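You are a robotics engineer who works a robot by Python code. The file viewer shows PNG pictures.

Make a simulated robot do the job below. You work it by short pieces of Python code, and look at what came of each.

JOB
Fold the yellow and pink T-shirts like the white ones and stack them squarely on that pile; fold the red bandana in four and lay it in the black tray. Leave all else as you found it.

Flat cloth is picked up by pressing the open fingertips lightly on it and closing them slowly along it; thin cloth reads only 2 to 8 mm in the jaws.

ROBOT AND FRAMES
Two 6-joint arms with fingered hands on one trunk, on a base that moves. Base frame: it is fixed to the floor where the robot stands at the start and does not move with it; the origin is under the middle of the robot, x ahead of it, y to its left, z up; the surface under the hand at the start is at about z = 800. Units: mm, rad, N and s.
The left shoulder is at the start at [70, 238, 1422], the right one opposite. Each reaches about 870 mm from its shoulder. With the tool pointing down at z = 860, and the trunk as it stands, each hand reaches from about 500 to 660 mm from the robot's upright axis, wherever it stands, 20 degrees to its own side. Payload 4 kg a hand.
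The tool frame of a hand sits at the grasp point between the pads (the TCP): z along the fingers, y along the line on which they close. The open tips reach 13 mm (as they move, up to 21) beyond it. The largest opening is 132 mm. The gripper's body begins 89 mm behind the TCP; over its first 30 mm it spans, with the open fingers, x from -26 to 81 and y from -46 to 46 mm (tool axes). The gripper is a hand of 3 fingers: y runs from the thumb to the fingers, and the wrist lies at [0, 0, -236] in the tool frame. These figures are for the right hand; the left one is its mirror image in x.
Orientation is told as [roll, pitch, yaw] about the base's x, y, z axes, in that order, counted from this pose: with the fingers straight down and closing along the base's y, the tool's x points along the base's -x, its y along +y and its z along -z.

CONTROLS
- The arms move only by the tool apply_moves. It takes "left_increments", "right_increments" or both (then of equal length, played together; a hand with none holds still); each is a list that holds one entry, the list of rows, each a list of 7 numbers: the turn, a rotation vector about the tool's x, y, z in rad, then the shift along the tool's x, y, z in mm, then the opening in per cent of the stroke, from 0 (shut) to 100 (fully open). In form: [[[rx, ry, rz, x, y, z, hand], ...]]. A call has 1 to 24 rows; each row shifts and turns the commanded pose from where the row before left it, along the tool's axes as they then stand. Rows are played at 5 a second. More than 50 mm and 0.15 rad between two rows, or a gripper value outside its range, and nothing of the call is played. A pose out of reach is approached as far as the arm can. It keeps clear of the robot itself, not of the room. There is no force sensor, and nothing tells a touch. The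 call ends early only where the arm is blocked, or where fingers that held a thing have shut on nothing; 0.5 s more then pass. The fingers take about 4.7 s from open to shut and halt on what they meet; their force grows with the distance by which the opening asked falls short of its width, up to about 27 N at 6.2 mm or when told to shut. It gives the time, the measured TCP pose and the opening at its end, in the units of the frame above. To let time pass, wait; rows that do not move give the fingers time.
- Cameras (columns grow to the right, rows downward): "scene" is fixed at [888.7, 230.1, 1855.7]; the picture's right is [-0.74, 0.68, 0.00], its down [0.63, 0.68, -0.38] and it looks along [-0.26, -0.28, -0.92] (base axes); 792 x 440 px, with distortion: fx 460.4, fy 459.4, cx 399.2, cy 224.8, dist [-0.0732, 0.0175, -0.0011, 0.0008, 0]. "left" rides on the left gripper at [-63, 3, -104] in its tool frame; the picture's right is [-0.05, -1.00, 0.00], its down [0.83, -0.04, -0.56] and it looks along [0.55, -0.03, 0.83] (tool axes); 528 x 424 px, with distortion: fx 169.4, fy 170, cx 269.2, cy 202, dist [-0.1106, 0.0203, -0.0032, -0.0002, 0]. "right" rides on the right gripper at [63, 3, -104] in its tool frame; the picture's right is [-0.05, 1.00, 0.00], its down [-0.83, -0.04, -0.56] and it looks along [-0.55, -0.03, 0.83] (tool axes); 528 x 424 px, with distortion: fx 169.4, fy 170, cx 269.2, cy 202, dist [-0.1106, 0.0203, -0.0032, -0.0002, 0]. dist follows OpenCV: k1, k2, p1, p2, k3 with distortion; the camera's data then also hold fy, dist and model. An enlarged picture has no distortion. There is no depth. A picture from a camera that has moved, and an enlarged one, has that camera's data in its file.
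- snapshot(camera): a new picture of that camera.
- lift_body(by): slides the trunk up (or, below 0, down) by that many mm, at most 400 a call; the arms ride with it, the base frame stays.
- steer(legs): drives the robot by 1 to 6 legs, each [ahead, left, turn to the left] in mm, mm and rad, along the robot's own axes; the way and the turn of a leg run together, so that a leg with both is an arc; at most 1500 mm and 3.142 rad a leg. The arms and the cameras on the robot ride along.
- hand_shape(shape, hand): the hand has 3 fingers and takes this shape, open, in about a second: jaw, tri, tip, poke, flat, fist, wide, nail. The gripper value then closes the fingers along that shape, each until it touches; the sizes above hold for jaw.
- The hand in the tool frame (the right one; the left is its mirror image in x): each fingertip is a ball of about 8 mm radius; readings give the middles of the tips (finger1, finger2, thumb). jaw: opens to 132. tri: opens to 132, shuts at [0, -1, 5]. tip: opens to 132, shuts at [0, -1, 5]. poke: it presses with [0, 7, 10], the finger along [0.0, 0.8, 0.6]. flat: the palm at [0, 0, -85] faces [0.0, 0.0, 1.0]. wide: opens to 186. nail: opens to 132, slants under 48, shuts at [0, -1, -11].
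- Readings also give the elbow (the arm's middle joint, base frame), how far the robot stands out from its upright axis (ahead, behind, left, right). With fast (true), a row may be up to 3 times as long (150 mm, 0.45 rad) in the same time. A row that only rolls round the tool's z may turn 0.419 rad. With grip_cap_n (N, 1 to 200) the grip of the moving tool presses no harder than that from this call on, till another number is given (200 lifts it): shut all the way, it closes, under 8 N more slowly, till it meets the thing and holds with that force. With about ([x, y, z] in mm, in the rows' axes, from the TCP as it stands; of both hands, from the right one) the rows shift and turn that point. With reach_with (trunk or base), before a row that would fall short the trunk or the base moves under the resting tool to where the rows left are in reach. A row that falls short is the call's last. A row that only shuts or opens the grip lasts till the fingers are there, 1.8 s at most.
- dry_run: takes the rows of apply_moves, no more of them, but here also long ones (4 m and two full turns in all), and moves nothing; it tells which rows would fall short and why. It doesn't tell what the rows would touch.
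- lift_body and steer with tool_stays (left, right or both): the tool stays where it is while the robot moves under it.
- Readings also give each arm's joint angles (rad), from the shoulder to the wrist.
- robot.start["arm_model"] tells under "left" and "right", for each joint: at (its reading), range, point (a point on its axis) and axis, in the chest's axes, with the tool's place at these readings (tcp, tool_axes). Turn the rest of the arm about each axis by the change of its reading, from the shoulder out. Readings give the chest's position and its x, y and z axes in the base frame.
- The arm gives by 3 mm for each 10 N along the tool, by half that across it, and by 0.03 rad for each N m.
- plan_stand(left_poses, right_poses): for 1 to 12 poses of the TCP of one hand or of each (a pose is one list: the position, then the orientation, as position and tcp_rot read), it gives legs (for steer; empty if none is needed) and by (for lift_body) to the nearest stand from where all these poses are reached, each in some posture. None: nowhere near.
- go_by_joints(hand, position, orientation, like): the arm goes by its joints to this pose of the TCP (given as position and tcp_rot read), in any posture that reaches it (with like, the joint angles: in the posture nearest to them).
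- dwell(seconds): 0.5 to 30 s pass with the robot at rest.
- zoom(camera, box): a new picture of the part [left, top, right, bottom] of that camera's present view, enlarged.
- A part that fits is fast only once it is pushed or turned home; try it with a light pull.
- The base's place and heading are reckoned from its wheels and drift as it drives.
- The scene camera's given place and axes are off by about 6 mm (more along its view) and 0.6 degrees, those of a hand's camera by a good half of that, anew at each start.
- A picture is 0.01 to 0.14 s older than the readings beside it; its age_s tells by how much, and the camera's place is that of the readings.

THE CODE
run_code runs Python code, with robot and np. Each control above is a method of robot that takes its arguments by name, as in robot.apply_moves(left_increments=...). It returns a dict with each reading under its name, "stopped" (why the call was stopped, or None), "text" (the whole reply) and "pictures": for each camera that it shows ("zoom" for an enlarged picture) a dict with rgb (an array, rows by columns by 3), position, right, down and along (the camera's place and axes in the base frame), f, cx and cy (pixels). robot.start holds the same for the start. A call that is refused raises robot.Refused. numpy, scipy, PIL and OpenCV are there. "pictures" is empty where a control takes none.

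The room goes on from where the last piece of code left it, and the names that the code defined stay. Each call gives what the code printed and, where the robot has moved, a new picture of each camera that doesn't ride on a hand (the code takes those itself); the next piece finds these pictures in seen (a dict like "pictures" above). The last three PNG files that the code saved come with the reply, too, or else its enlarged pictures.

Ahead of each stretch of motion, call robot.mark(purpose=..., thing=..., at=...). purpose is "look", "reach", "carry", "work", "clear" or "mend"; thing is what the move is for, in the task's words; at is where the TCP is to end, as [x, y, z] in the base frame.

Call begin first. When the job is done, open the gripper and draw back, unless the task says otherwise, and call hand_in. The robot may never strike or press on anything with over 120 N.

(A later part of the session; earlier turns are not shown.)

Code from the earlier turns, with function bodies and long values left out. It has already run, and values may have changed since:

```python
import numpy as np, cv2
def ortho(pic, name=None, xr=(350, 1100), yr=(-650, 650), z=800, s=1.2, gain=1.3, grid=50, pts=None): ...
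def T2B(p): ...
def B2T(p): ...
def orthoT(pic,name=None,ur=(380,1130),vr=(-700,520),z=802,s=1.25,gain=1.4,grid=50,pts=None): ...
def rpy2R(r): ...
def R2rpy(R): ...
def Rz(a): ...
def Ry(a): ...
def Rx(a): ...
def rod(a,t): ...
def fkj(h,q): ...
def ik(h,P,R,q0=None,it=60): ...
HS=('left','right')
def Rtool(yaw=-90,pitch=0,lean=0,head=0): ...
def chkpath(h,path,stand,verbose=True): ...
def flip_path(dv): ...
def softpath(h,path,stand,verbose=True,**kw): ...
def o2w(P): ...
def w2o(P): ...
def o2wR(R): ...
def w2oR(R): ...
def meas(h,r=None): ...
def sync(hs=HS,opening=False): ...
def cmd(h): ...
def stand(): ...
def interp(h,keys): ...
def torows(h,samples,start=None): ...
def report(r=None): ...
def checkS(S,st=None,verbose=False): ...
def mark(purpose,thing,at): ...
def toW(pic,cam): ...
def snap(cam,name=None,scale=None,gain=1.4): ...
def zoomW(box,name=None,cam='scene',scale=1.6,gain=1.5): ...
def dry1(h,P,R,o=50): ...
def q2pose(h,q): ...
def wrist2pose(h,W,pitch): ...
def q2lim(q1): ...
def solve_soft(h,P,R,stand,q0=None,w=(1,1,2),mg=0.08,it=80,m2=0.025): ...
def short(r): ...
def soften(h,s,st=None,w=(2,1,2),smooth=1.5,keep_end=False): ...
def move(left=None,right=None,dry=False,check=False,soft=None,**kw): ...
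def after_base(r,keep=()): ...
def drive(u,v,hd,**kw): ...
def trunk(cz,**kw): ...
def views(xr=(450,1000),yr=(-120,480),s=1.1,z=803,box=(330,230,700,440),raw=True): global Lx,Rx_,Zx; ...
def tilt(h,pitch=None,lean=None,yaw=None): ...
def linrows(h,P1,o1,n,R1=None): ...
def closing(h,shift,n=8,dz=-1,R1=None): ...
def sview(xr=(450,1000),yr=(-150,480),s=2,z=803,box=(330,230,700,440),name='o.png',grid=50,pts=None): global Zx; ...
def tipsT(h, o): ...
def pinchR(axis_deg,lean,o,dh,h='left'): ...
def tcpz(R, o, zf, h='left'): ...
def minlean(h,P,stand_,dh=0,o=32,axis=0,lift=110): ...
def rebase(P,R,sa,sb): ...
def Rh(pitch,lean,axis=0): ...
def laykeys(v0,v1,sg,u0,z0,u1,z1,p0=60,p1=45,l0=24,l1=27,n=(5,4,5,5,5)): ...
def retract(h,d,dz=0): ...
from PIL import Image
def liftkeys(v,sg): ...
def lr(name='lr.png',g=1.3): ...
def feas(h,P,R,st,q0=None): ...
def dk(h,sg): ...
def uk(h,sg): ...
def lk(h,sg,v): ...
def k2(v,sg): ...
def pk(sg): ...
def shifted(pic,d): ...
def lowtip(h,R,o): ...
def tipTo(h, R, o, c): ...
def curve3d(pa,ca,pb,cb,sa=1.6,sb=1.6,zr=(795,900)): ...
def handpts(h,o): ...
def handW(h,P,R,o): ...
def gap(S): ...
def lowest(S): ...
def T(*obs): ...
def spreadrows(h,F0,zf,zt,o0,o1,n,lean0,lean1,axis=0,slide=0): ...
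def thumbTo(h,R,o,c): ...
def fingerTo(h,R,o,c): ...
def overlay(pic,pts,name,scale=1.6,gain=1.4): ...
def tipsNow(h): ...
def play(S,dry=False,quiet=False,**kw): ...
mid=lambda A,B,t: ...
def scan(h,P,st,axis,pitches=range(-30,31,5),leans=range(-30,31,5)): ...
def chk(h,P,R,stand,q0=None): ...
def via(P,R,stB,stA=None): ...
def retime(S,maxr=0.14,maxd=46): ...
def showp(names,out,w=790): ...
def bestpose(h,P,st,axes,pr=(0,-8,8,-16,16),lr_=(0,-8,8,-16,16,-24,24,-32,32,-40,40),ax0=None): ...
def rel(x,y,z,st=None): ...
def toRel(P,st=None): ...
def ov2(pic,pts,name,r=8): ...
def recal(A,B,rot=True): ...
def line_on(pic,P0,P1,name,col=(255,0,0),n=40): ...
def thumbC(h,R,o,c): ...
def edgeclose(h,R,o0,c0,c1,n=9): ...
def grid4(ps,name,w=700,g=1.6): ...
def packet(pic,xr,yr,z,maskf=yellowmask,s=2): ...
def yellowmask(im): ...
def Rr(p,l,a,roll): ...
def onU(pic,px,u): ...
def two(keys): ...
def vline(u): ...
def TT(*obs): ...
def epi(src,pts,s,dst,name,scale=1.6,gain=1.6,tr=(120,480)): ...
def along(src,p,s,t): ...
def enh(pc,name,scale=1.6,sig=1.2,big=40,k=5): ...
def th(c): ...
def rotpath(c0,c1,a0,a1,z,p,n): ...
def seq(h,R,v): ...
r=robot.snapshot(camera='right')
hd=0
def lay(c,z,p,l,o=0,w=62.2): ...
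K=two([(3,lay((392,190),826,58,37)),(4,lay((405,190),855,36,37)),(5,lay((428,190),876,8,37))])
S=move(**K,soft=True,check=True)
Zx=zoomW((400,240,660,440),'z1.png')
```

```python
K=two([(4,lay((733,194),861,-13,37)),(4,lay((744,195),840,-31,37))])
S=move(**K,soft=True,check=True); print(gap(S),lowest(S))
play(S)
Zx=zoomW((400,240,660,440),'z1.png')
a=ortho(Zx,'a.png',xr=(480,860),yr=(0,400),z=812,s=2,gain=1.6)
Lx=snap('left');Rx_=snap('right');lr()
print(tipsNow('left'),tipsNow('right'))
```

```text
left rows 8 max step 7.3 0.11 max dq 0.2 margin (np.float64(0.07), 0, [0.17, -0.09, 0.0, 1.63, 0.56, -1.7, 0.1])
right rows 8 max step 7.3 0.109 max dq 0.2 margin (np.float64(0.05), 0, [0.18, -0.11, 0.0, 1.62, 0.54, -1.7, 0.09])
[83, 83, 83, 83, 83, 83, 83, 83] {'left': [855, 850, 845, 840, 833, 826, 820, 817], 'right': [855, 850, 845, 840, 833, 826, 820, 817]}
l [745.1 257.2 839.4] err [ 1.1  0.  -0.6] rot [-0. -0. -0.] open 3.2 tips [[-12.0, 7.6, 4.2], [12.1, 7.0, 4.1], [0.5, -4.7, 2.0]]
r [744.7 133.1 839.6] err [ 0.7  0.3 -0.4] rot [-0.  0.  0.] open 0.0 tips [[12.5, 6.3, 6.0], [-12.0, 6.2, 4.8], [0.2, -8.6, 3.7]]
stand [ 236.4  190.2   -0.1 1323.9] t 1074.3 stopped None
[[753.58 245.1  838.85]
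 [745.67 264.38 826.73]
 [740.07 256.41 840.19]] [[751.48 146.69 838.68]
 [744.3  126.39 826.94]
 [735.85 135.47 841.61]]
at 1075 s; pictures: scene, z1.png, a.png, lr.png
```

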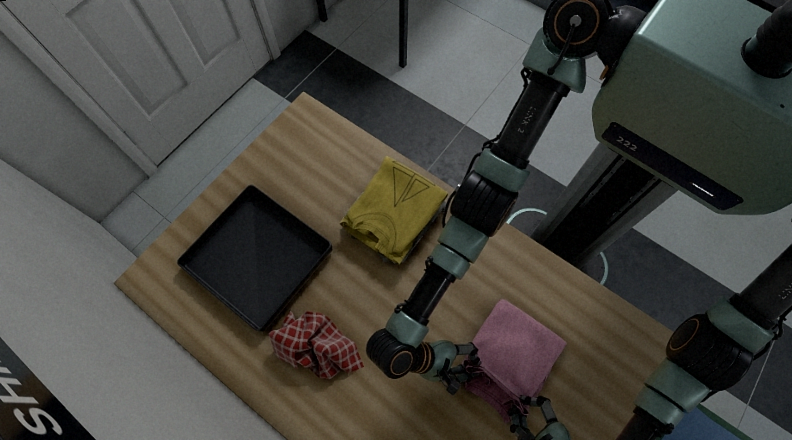

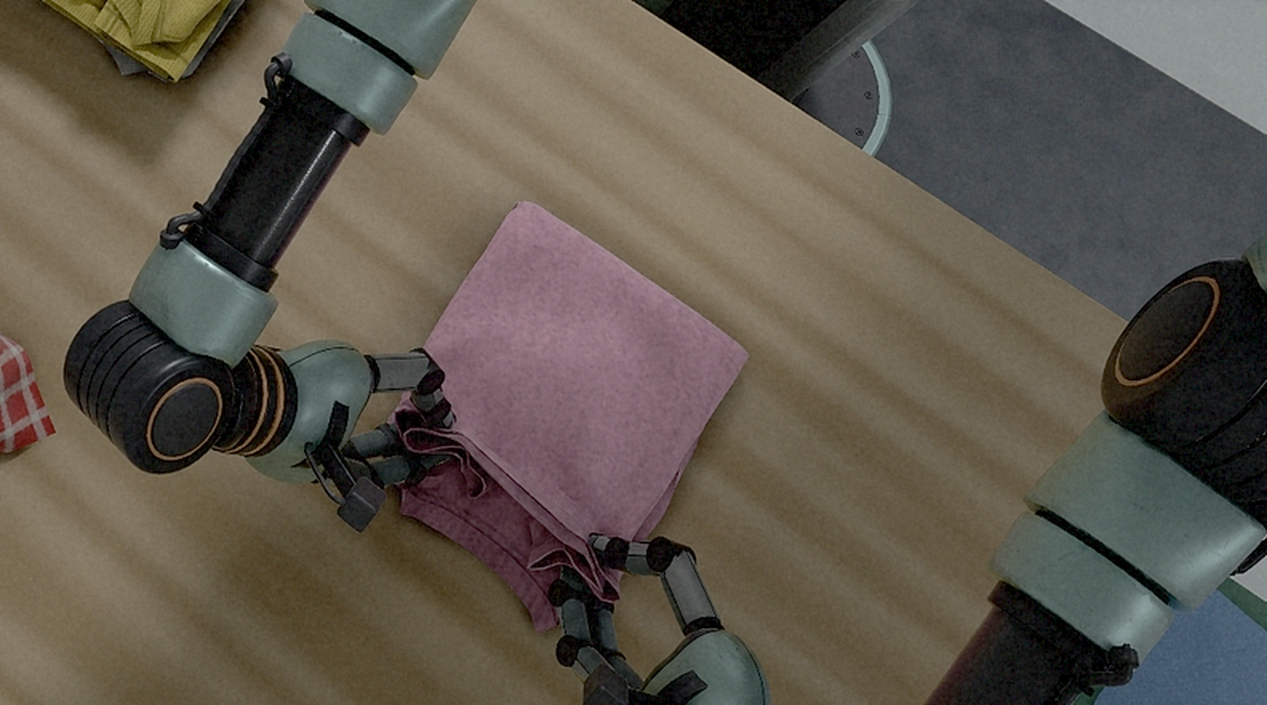

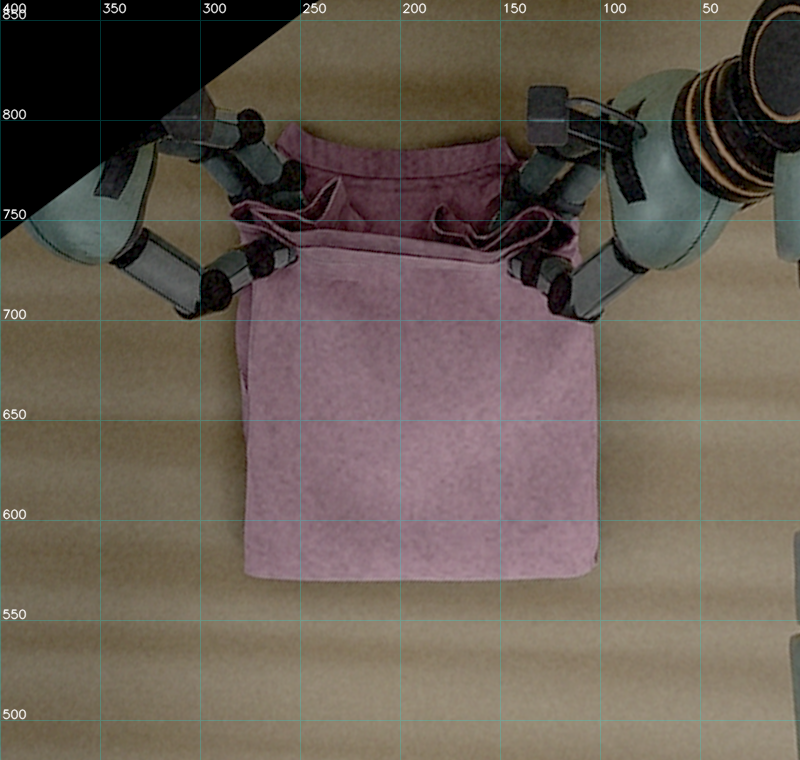

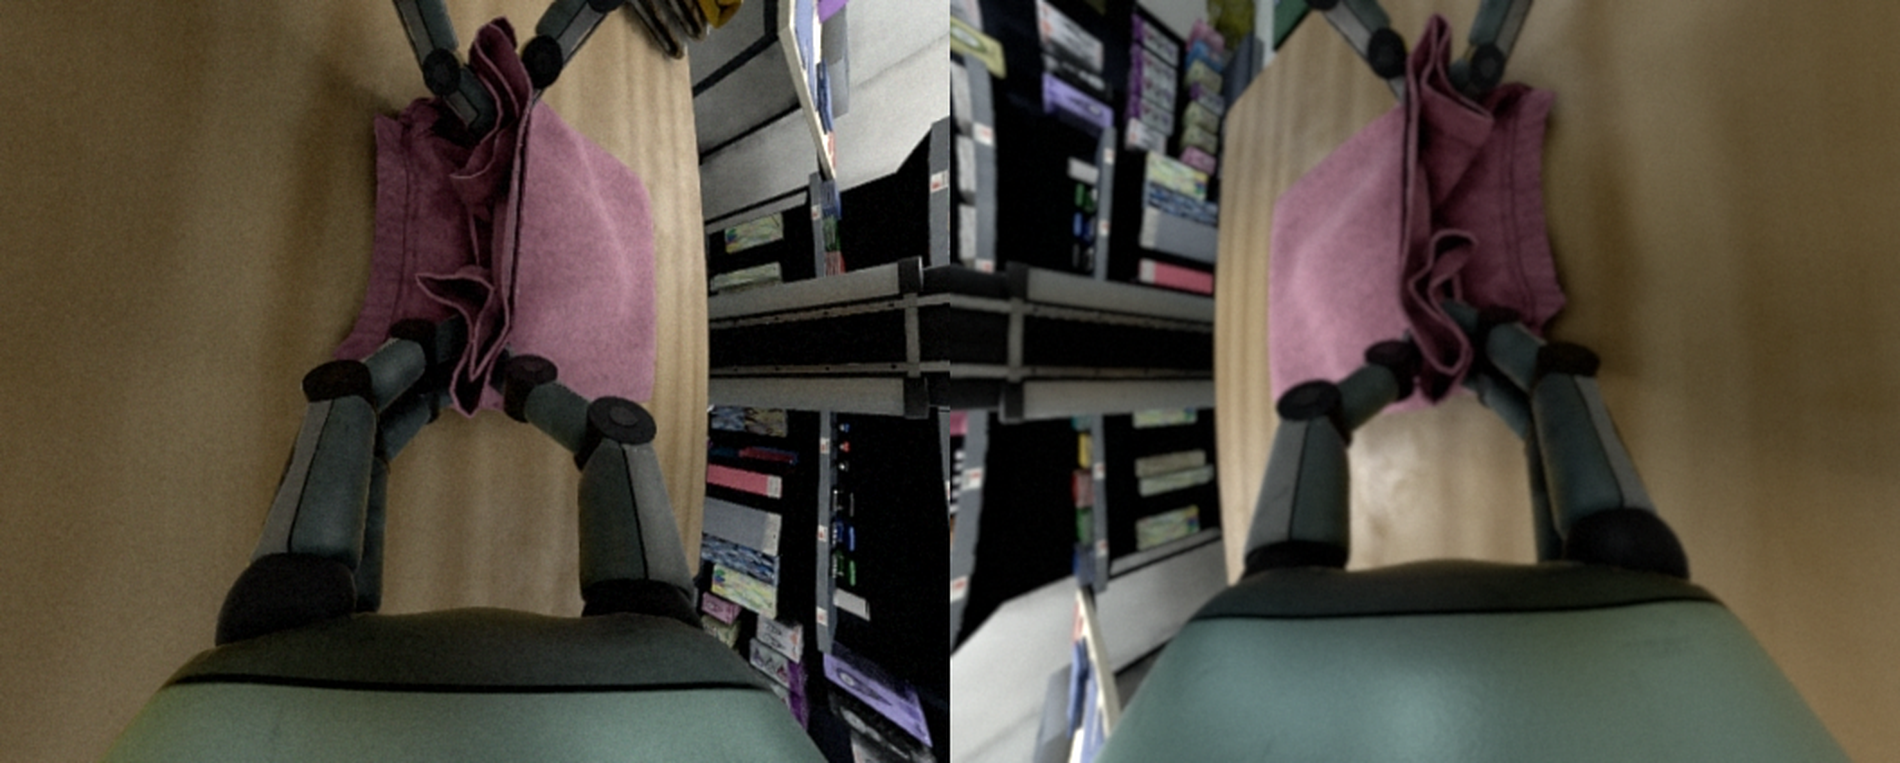

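```python
def rel_keys(th,c,keys,w=61,l=37):
    out={}
    for h,s in (('left',1),('right',-1)):
        k=[]
        for n,du,dv,z,p,o in keys:
            R=Rh(p,-s*l,hd); e=np.array([np.cos(np.radians(hd)),np.sin(np.radians(hd))]); f=np.array([-e[1],e[0]])
            xy=np.array([th,c])+du*e+s*(w+dv)*f
            k.append((n,thumbC(h,R,o,(xy[0],xy[1],z)),R,o/1.32))
        out[h]=k
    return out
K=rel_keys(742,195.5,[(4,0,0,838,-8,28),(4,26,0,832,6,32),(3,46,2,846,8,32),(4,50,30,895,10,40)])
mark('clear','pink T-shirt',K['left'][-1][1])
S=move(**K,soft=True,check=True); print(gap(S),lowest(S))
play(S)
Zx=zoomW((400,240,660,440),'z1.png')
a=ortho(Zx,'a.png',xr=(480,860),yr=(0,400),z=815,s=2,gain=1.6)
Lx=snap('left');Rx_=snap('right');lr()
```

```text
left rows 15 max step 18.2 0.121 max dq 0.16 margin (np.float64(0.11), 6, [0.39, -0.06, 0.0, 1.23, 0.59, -1.54, 0.0])
right rows 15 max step 18.2 0.121 max dq 0.17 margin (np.float64(0.08), 6, [0.39, -0.09, 0.0, 1.22, 0.56, -1.53, 0.01])
[84, 84, 85, 85, 85, 85, 85, 85, 86, 87, 89, 98, 116, 134, 145] {'left': [816, 815, 815, 815, 817, 819, 820, 821, 824, 829, 837, 848, 863, 878, 886], 'right': [816, 815, 815, 815, 817, 819, 820, 821, 824, 829, 837, 848, 863, 878, 886]}
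l [820.3 288.5 903. ] err [ 0.5 -0.2  0.2] rot [ 0. -0. -0.] open 39.2 tips [[-12.1, 27.2, 5.2], [12.1, 28.7, 5.3], [-0.2, -29.2, 3.7]]
r [819.  102.4 902.9] err [-0.7  0.1  0.1] rot [ 0.  0. -0.] open 39.4 tips [[12.0, 27.9, 5.2], [-11.8, 28.0, 4.3], [0.6, -29.3, 3.6]]
stand [ 236.4  190.2   -0.1 1323.9] t 1079.1 stopped None
at 1079 s; pictures: scene, z1.png, a.png, lr.png
```

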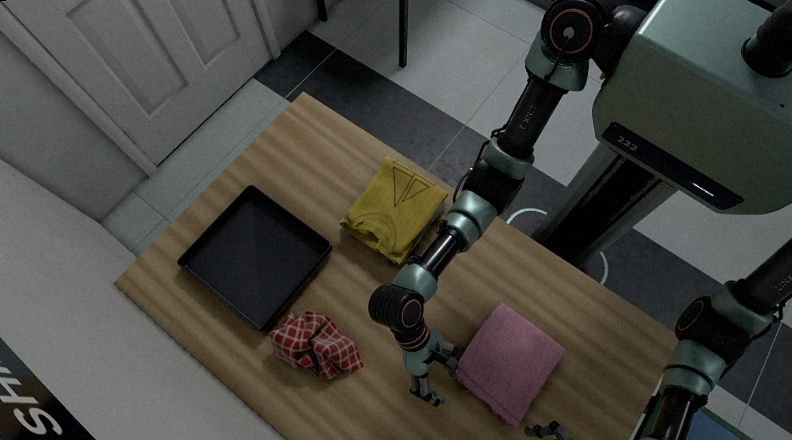

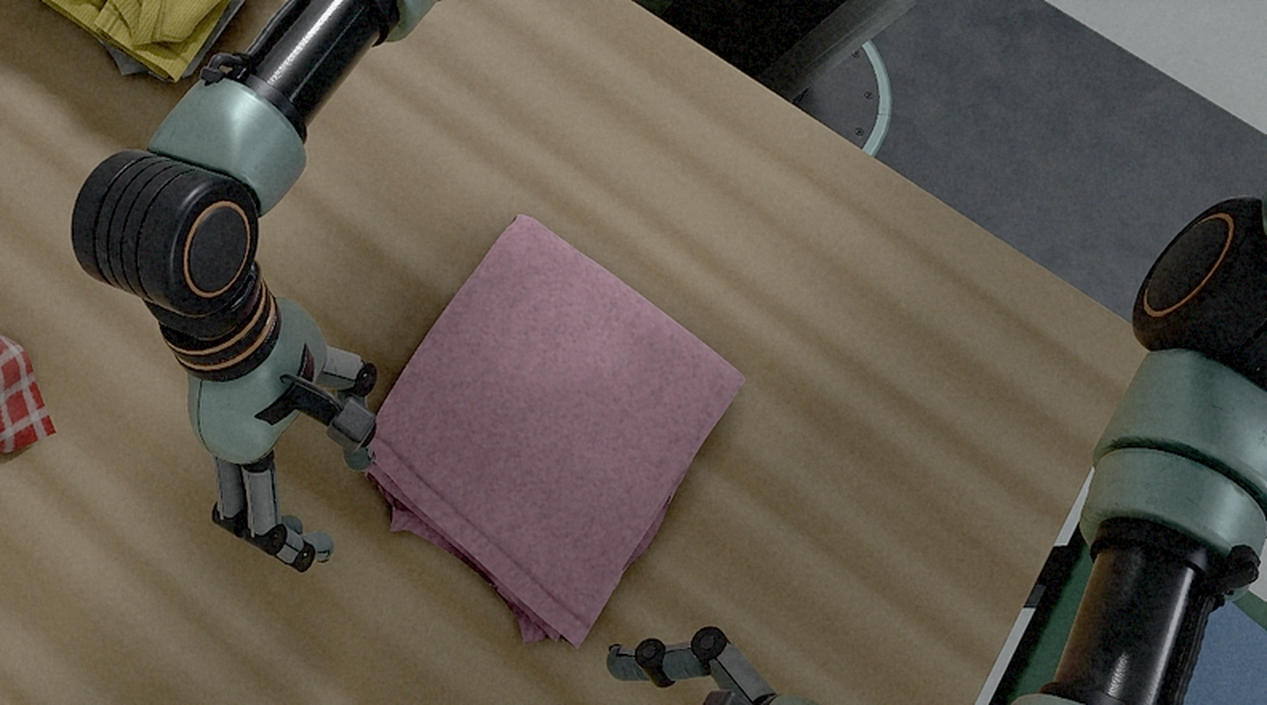

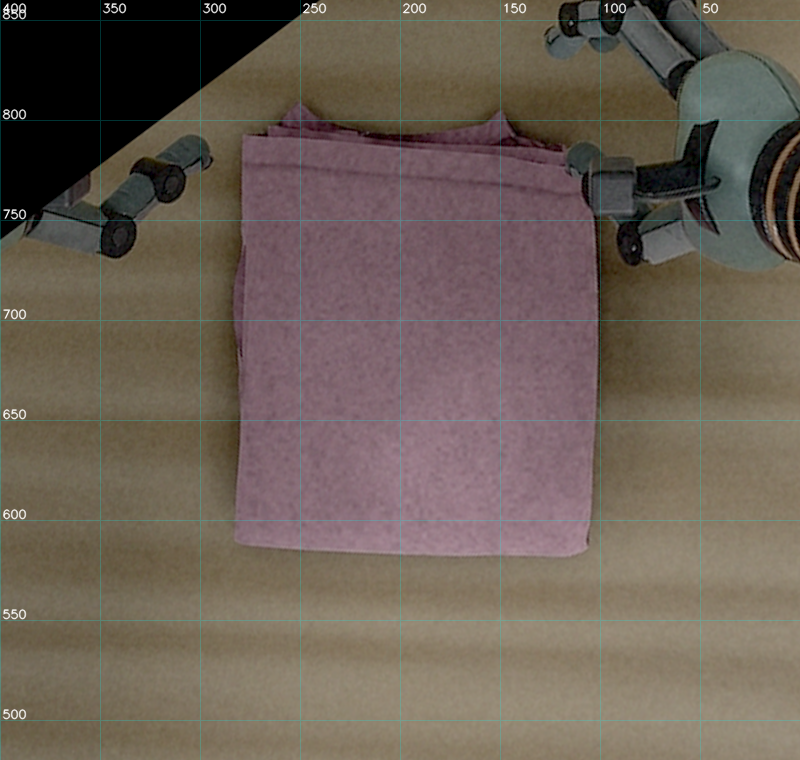

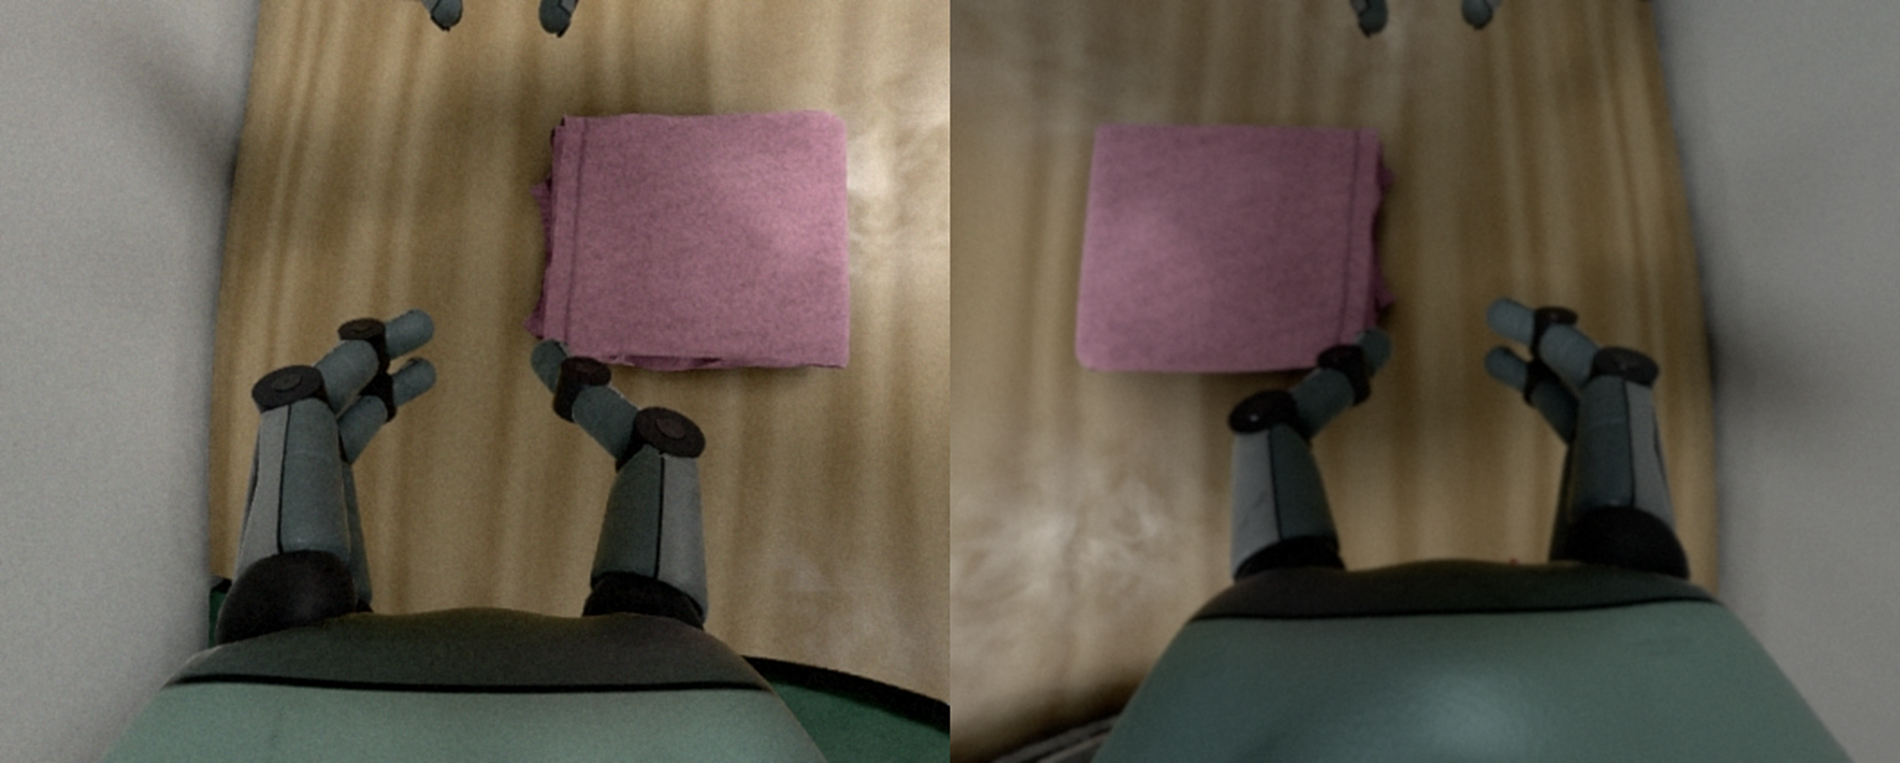

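```python
stB=(30,150,-24,1324)
def rotpath(c0,c1,a0,a1,z,p,n,o=100):
    out=[]
    for t in np.arange(1,n+1)/n:
        s=t*t*(3-2*t)*0.6+0.4*t
        out.append((np.append(np.array(c0)*(1-s)+np.array(c1)*s,z),Rh(p,0,a0+(a1-a0)*s),o))
    return out
path=rotpath((690,192),(530,205),-91.5,89,818.5,0.65,30,116/1.32)
print([bool(feas('left',P,R,stB)) for P,R,o in path[::3]], [feas('left',(451,v,818.5),Rh(.65,0,89),stB) for v in (195,205,215)], feas('left',(690,192,870),Rh(.65,0,-91.5),stB))
mark('reach','pink T-shirt',(690,192,819))
S=move(left=[(9,rel(530,250,905),Rh(3,-6,-50),116/1.32)],right=[(9,rel(400,-180,925),Rh(38,26,0),60/1.32)],soft=True,check=True)
print(gap(S),lowest(S)); print(via(rel(530,250,905),Rh(0,0,0),stand(),stB)[0], rel(530,250,905))
play(S)
drive(*stB[:3])
R0=Rh(0.65,0,-91.5)
S=move(left=[(6,(689,192,858),R0,116/1.32)],soft=True,check=True); print(lowest(S)); play(S)
Zx=zoomW((400,240,660,440),None); overlay(Zx,list(tipsNow('left')),'z1.png')
Lx=snap('left'); a=ortho(Lx,'a.png',xr=(480,860),yr=(0,400),z=822,s=2,gain=1.6)
```

```text
[True, True, True, True, True, True, True, True, True, True] [np.True_, np.True_, np.True_] True
left rows 9 max step 23.4 0.149 max dq 0.13 margin (np.float64(0.09), 7, [0.38, 0.08, 0.0, 1.6, 0.18, -1.92, -0.79])
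right rows 9 max step 30.4 0.077 max dq 0.15 margin (np.float64(0.15), 0, [0.39, -0.01, 0.0, 1.43, 0.62, -1.61, 0.03])
[160, 183, 212, 244, 278, 309, 331, 348, 358] {'left': [885, 884, 883, 883, 883, 883, 884, 885, 886], 'right': [886, 887, 888, 888, 889, 890, 890, 890, 890]}
[615.86 162.82 905.  ] [767.06 438.8  905.  ]
l [767.  438.4 905.4] err [-0.1 -0.4  0.4] rot [-0.  0.  0.] open 115.0 tips [[-12.5, 65.9, 5.4], [11.7, 66.0, 5.0], [-0.8, -66.4, 4.0]]
r [636.5   8.9 925.1] err [ 0.5 -0.2  0.1] rot [-0. -0. -0.] open 59.4 tips [[11.5, 38.5, 4.4], [-11.6, 37.9, 5.1], [-0.3, -38.7, 4.0]]
stand [ 236.4  190.2   -0.1 1323.9] t 1081.7 stopped None
l [613.6 169.4 905.1] err [0. 0. 0.] rot [0. 0. 0.] open 115.6 tips [[-12.5, 65.9, 5.4], [11.7, 66.0, 5.0], [-0.8, -66.4, 4.0]]
r [ 325.  -175.   925.4] err [0. 0. 0.] rot [0. 0. 0.] open 59.4 tips [[11.5, 38.5, 4.4], [-11.6, 37.9, 5.1], [-0.3, -38.7, 4.0]]
stand [  24.9  148.8  -23.5 1323.9] t 1084.0 stopped None
left rows 6 max step 19.8 0.073 max dq 0.12 margin (np.float64(0.12), 0, [0.38, 0.09, 0.0, 1.58, 0.14, -1.89, -0.88])
{'left': [881, 874, 865, 856, 848, 844]}
l [689.  192.4 858.3] err [-0.   0.4  0.3] rot [ 0. -0.  0.] open 115.6 tips [[-12.5, 65.9, 5.4], [11.7, 66.0, 5.0], [-0.8, -66.4, 4.0]]
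r [ 325.1 -174.8  925.4] err [0.1 0.2 0. ] rot [0. 0. 0.] open 59.4 tips [[11.5, 38.5, 4.4], [-11.6, 37.9, 5.1], [-0.3, -38.7, 4.0]]
stand [  25.   148.9  -23.5 1323.9] t 1085.6 stopped None
at 1086 s; pictures: scene, z1.png, a.png
```

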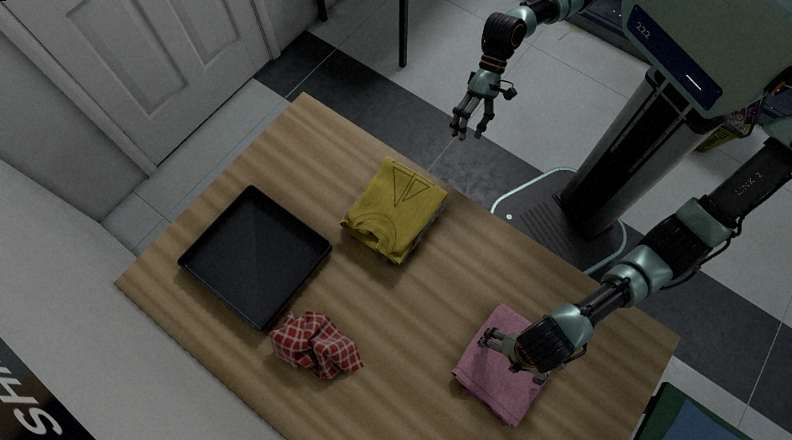

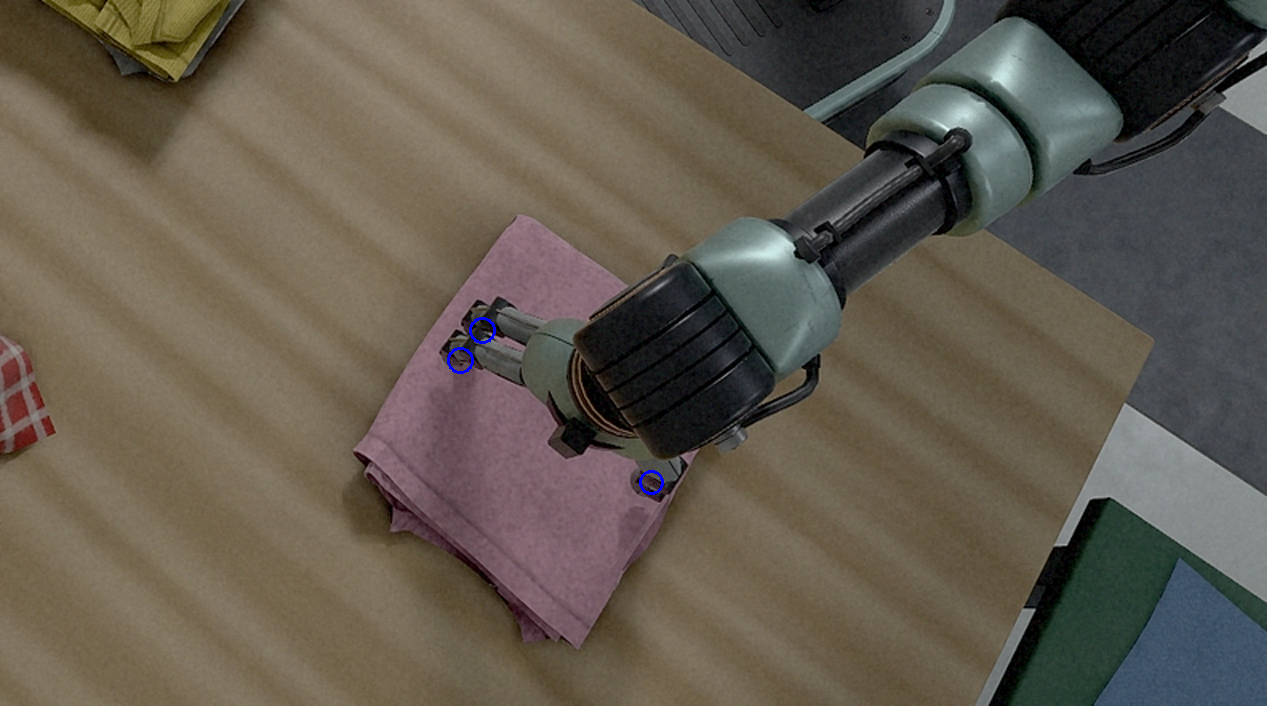

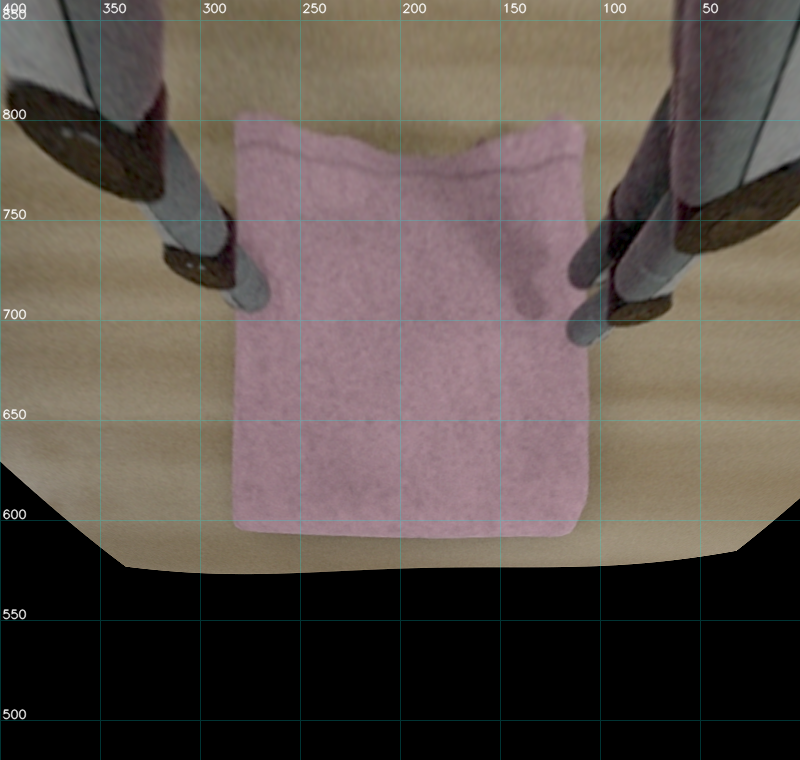

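```python
o=116/1.32
move(left=[(4,(692,194,823),R0,o),(2,(692,194,818.3),R0,o)])
print(tipsNow('left'))
path=rotpath((692,194),(530,200),-91.5,89,818.3,0.65,30,o)
mark('work','pink T-shirt',(451,200,818))
S={'left':path[:13]}; checkS(S); play(S)
Zx=zoomW((400,230,680,440),'z1.png')
Lx=snap('left','l.png')
```

```text
left rows 6 max step 10.8 0.0 max dq 0.04 margin (np.float64(0.33), 0, [0.61, 0.14, 0.0, 1.07, 0.13, -1.68, -1.25])
l [692.3 193.9 821.4] err [ 0.3 -0.1  3.1] rot [ 0. -0.  0.] open 115.6 tips [[-12.5, 65.9, 5.4], [11.7, 66.0, 5.0], [-0.8, -66.4, 4.0]]
r [ 324.3 -174.9  925.6] err [-0.7  0.1  0.2] rot [0. 0. 0.] open 59.4 tips [[11.5, 38.5, 4.4], [-11.6, 37.9, 5.1], [-0.3, -38.7, 4.0]]
stand [  24.9  148.9  -23.5 1324.1] t 1087.1 stopped None
[[678.18 128.32 816.63]
 [702.37 127.64 817.08]
 [693.05 260.31 816.73]]
left rows 13 max step 6.9 0.134 max dq 0.14 margin (np.float64(0.27), 12, [0.37, 0.11, 0.0, 1.34, 0.1, -1.7, 0.09])
l [625.5 196.  821. ] err [ 0.6 -0.5  2.7] rot [-0.    0.   -0.01] open 116.6 tips [[-12.5, 65.9, 5.4], [11.7, 66.0, 5.0], [-0.8, -66.4, 4.0]]
r [ 324.6 -174.9  925.5] err [-0.4  0.1  0.1] rot [0. 0. 0.] open 59.4 tips [[11.5, 38.5, 4.4], [-11.6, 37.9, 5.1], [-0.3, -38.7, 4.0]]
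stand [  24.9  148.9  -23.5 1324. ] t 1090.1 stopped None
at 1091 s; pictures: scene, z1.png, l.png
```

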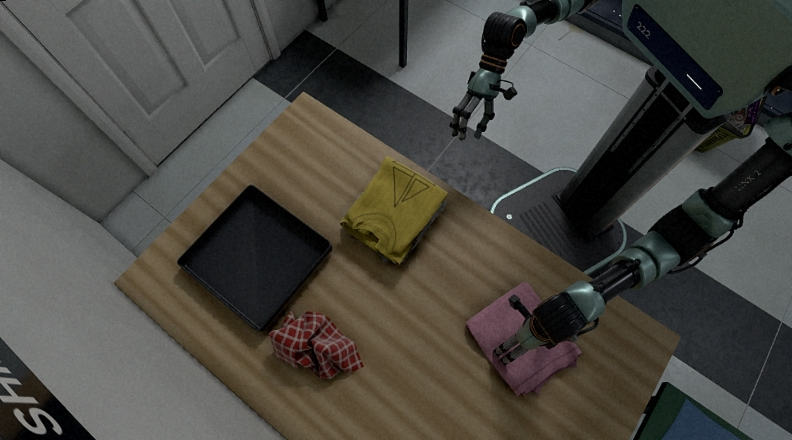

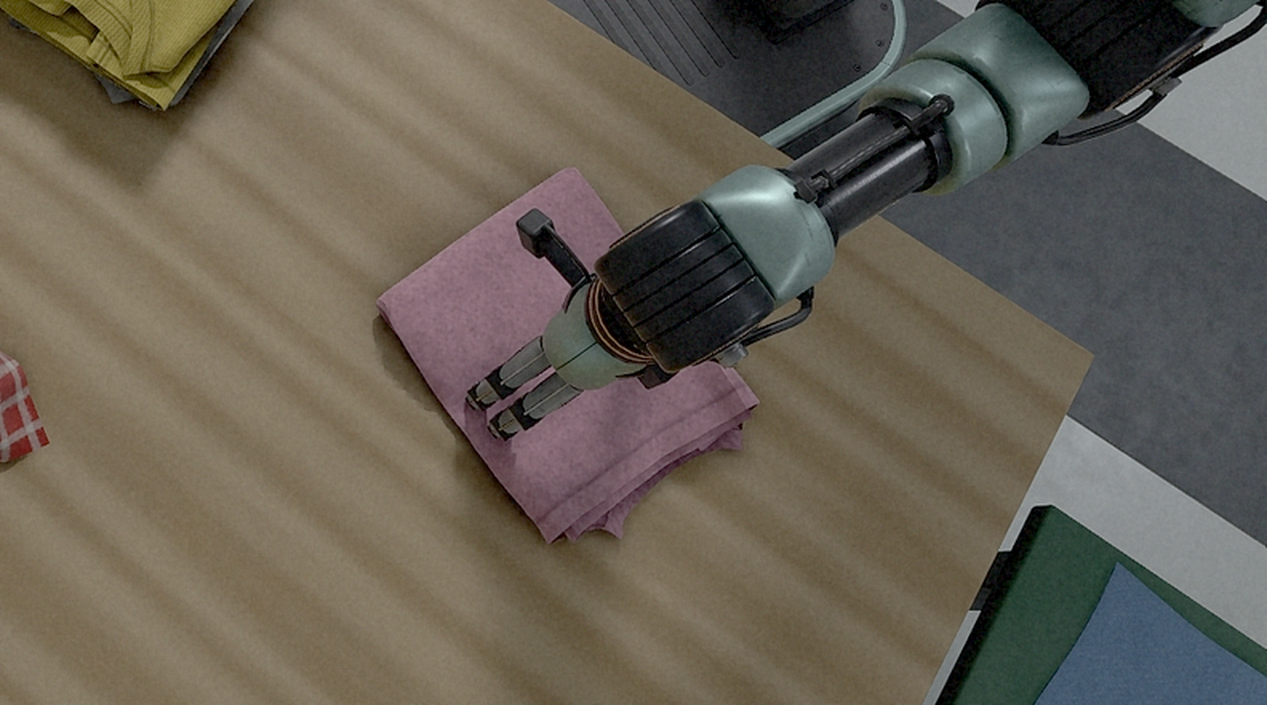

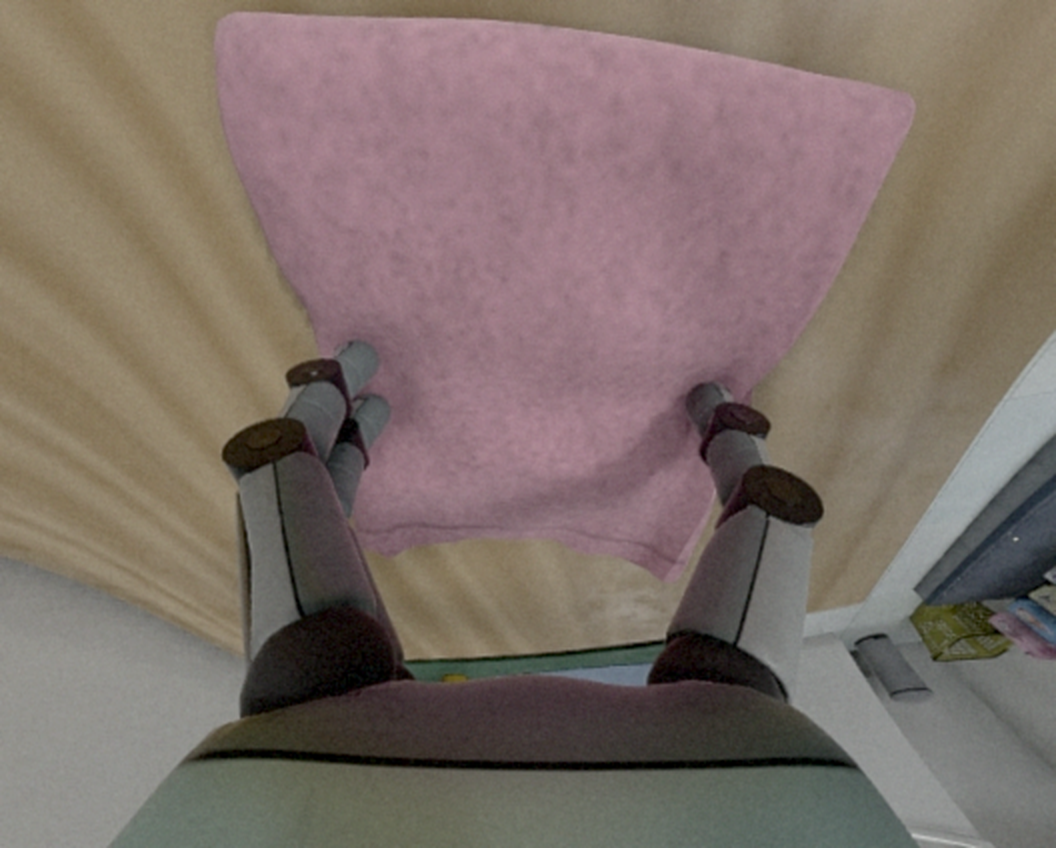

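```python
S={'left':path[13:]}; checkS(S); play(S)
Zx=zoomW((440,200,680,400),'z1.png')
Lx=snap('left')
a=ortho(Zx,None,xr=(360,700),yr=(50,350),z=818,s=2.4,gain=1.6); b=ortho(Lx,None,xr=(360,700),yr=(50,350),z=818,s=2.4,gain=1.6)
Image.fromarray(np.hstack([a,b])).save('a.png')
```

```text
left rows 17 max step 7.0 0.136 max dq 0.14 margin (np.float64(0.19), 16, [0.1, 0.03, 0.0, 1.71, 0.02, -1.81, 1.97])
l [530.8 199.7 820.8] err [ 0.8 -0.3  2.5] rot [-0.   -0.01 -0.01] open 116.4 tips [[-12.5, 65.9, 5.4], [11.7, 66.0, 5.0], [-0.8, -66.4, 4.0]]
r [ 324.7 -175.2  925.5] err [-0.2 -0.1  0.1] rot [0. 0. 0.] open 59.4 tips [[11.5, 38.5, 4.4], [-11.6, 37.9, 5.1], [-0.3, -38.7, 4.0]]
stand [  24.9  148.9  -23.5 1324. ] t 1095.3 stopped None
at 1095 s; pictures: scene, z1.png, a.png
```

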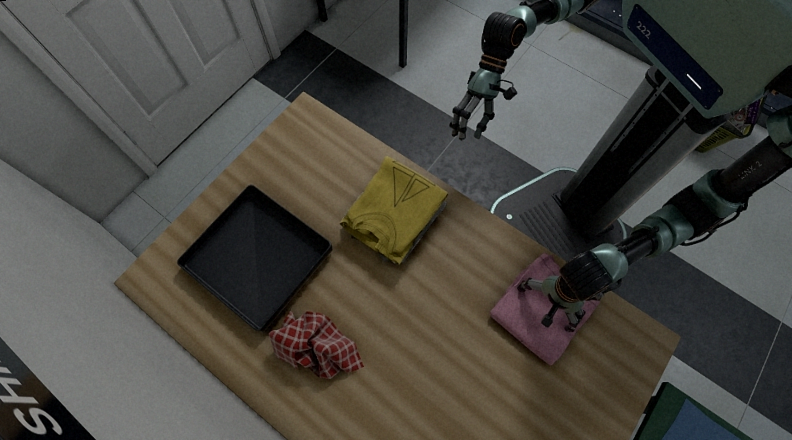

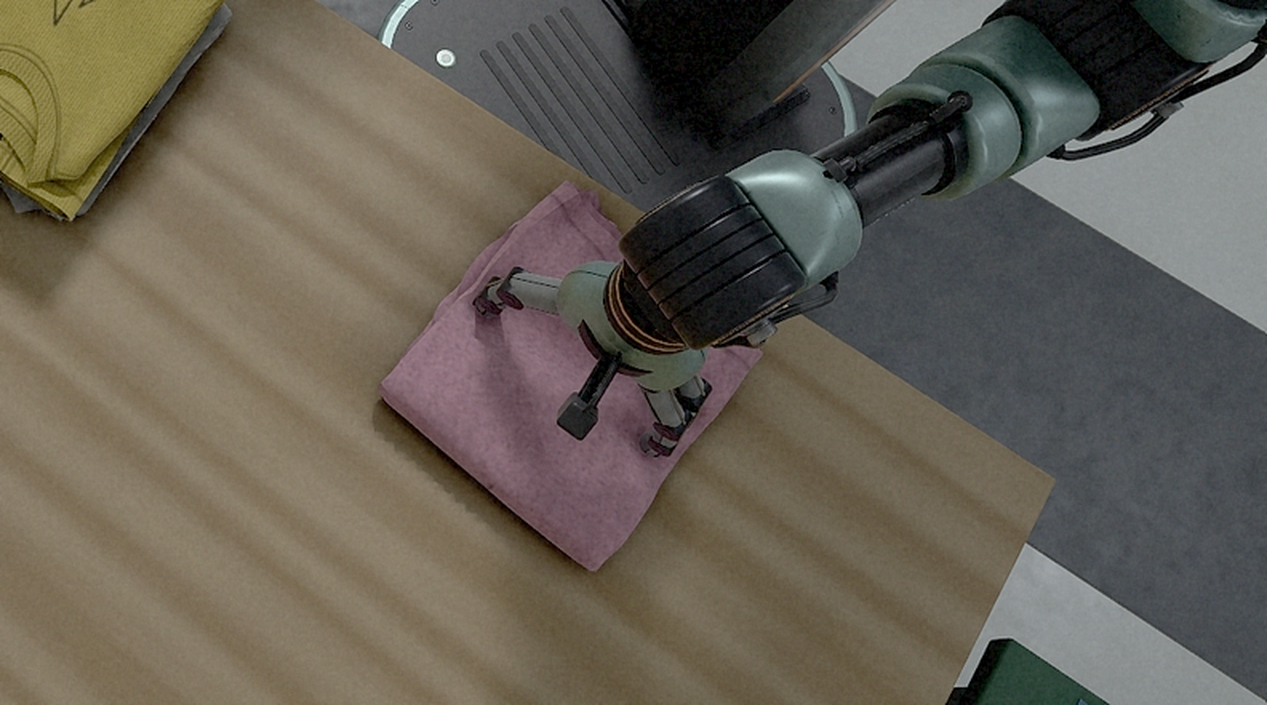

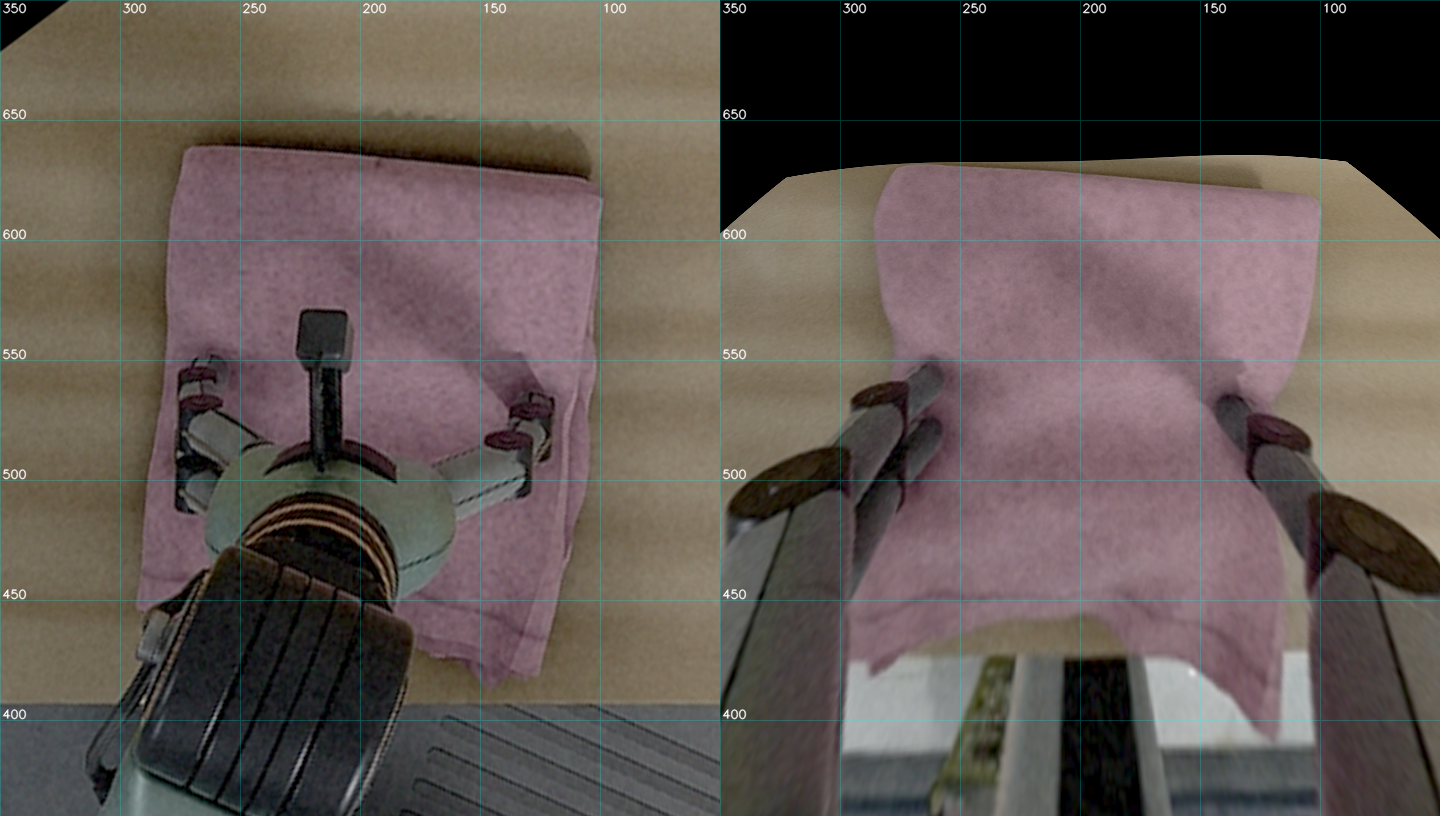

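```python
p2=rotpath((530,200),(455,200),89,94.3,818.3,0.65,8,o)
S={'left':p2}; checkS(S); play(S)
R1=cmd('left')[1]
mark('clear','pink T-shirt',(500,215,880))
S=move(left=[(2,(455,200,830),R1,o),(2,(457,201,852),R1,o),(4,(490,215,885),Rh(2,-4,70),o)],soft=True,check=True); print(lowest(S)); play(S)
Zx=zoomW((480,180,680,360),'z1.png')
Lx=snap('left')
a=ortho(Zx,None,xr=(300,640),yr=(50,350),z=815,s=2.4,gain=1.6); b=ortho(Lx,None,xr=(300,640),yr=(50,350),z=815,s=2.4,gain=1.6)
Image.fromarray(np.hstack([a,b])).save('a.png')
```

```text
left rows 8 max step 12.0 0.015 max dq 0.04 margin (np.float64(0.07), 7, [-0.12, -0.09, 0.0, 1.94, -0.1, -1.83, 2.02])
l [455.8 199.1 821.2] err [ 0.8 -0.9  2.9] rot [-0.   -0.01 -0.  ] open 115.8 tips [[-12.5, 65.9, 5.4], [11.7, 66.0, 5.0], [-0.8, -66.4, 4.0]]
r [ 324.6 -175.1  925.5] err [-0.3 -0.1  0.1] rot [0. 0. 0.] open 59.4 tips [[11.5, 38.5, 4.4], [-11.6, 37.9, 5.1], [-0.3, -38.7, 4.0]]
stand [  24.9  148.9  -23.5 1323.9] t 1097.4 stopped None
left rows 8 max step 15.1 0.148 max dq 0.13 margin (np.float64(0.05), 3, [-0.11, -0.11, 0.0, 2.04, -0.14, -1.91, 2.0])
{'left': [809, 816, 827, 838, 848, 858, 865, 870]}
l [490.4 215.3 885.4] err [0.4 0.3 0.4] rot [ 0.  0. -0.] open 115.8 tips [[-12.5, 65.9, 5.4], [11.7, 66.0, 5.0], [0.8, -68.3, 3.7]]
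r [ 325.  -174.9  925.4] err [0.  0.1 0. ] rot [0. 0. 0.] open 59.4 tips [[11.5, 38.5, 4.4], [-11.6, 37.9, 5.1], [-0.3, -38.7, 4.0]]
stand [  25.   148.9  -23.5 1323.9] t 1099.9 stopped None
at 1100 s; pictures: scene, z1.png, a.png
```

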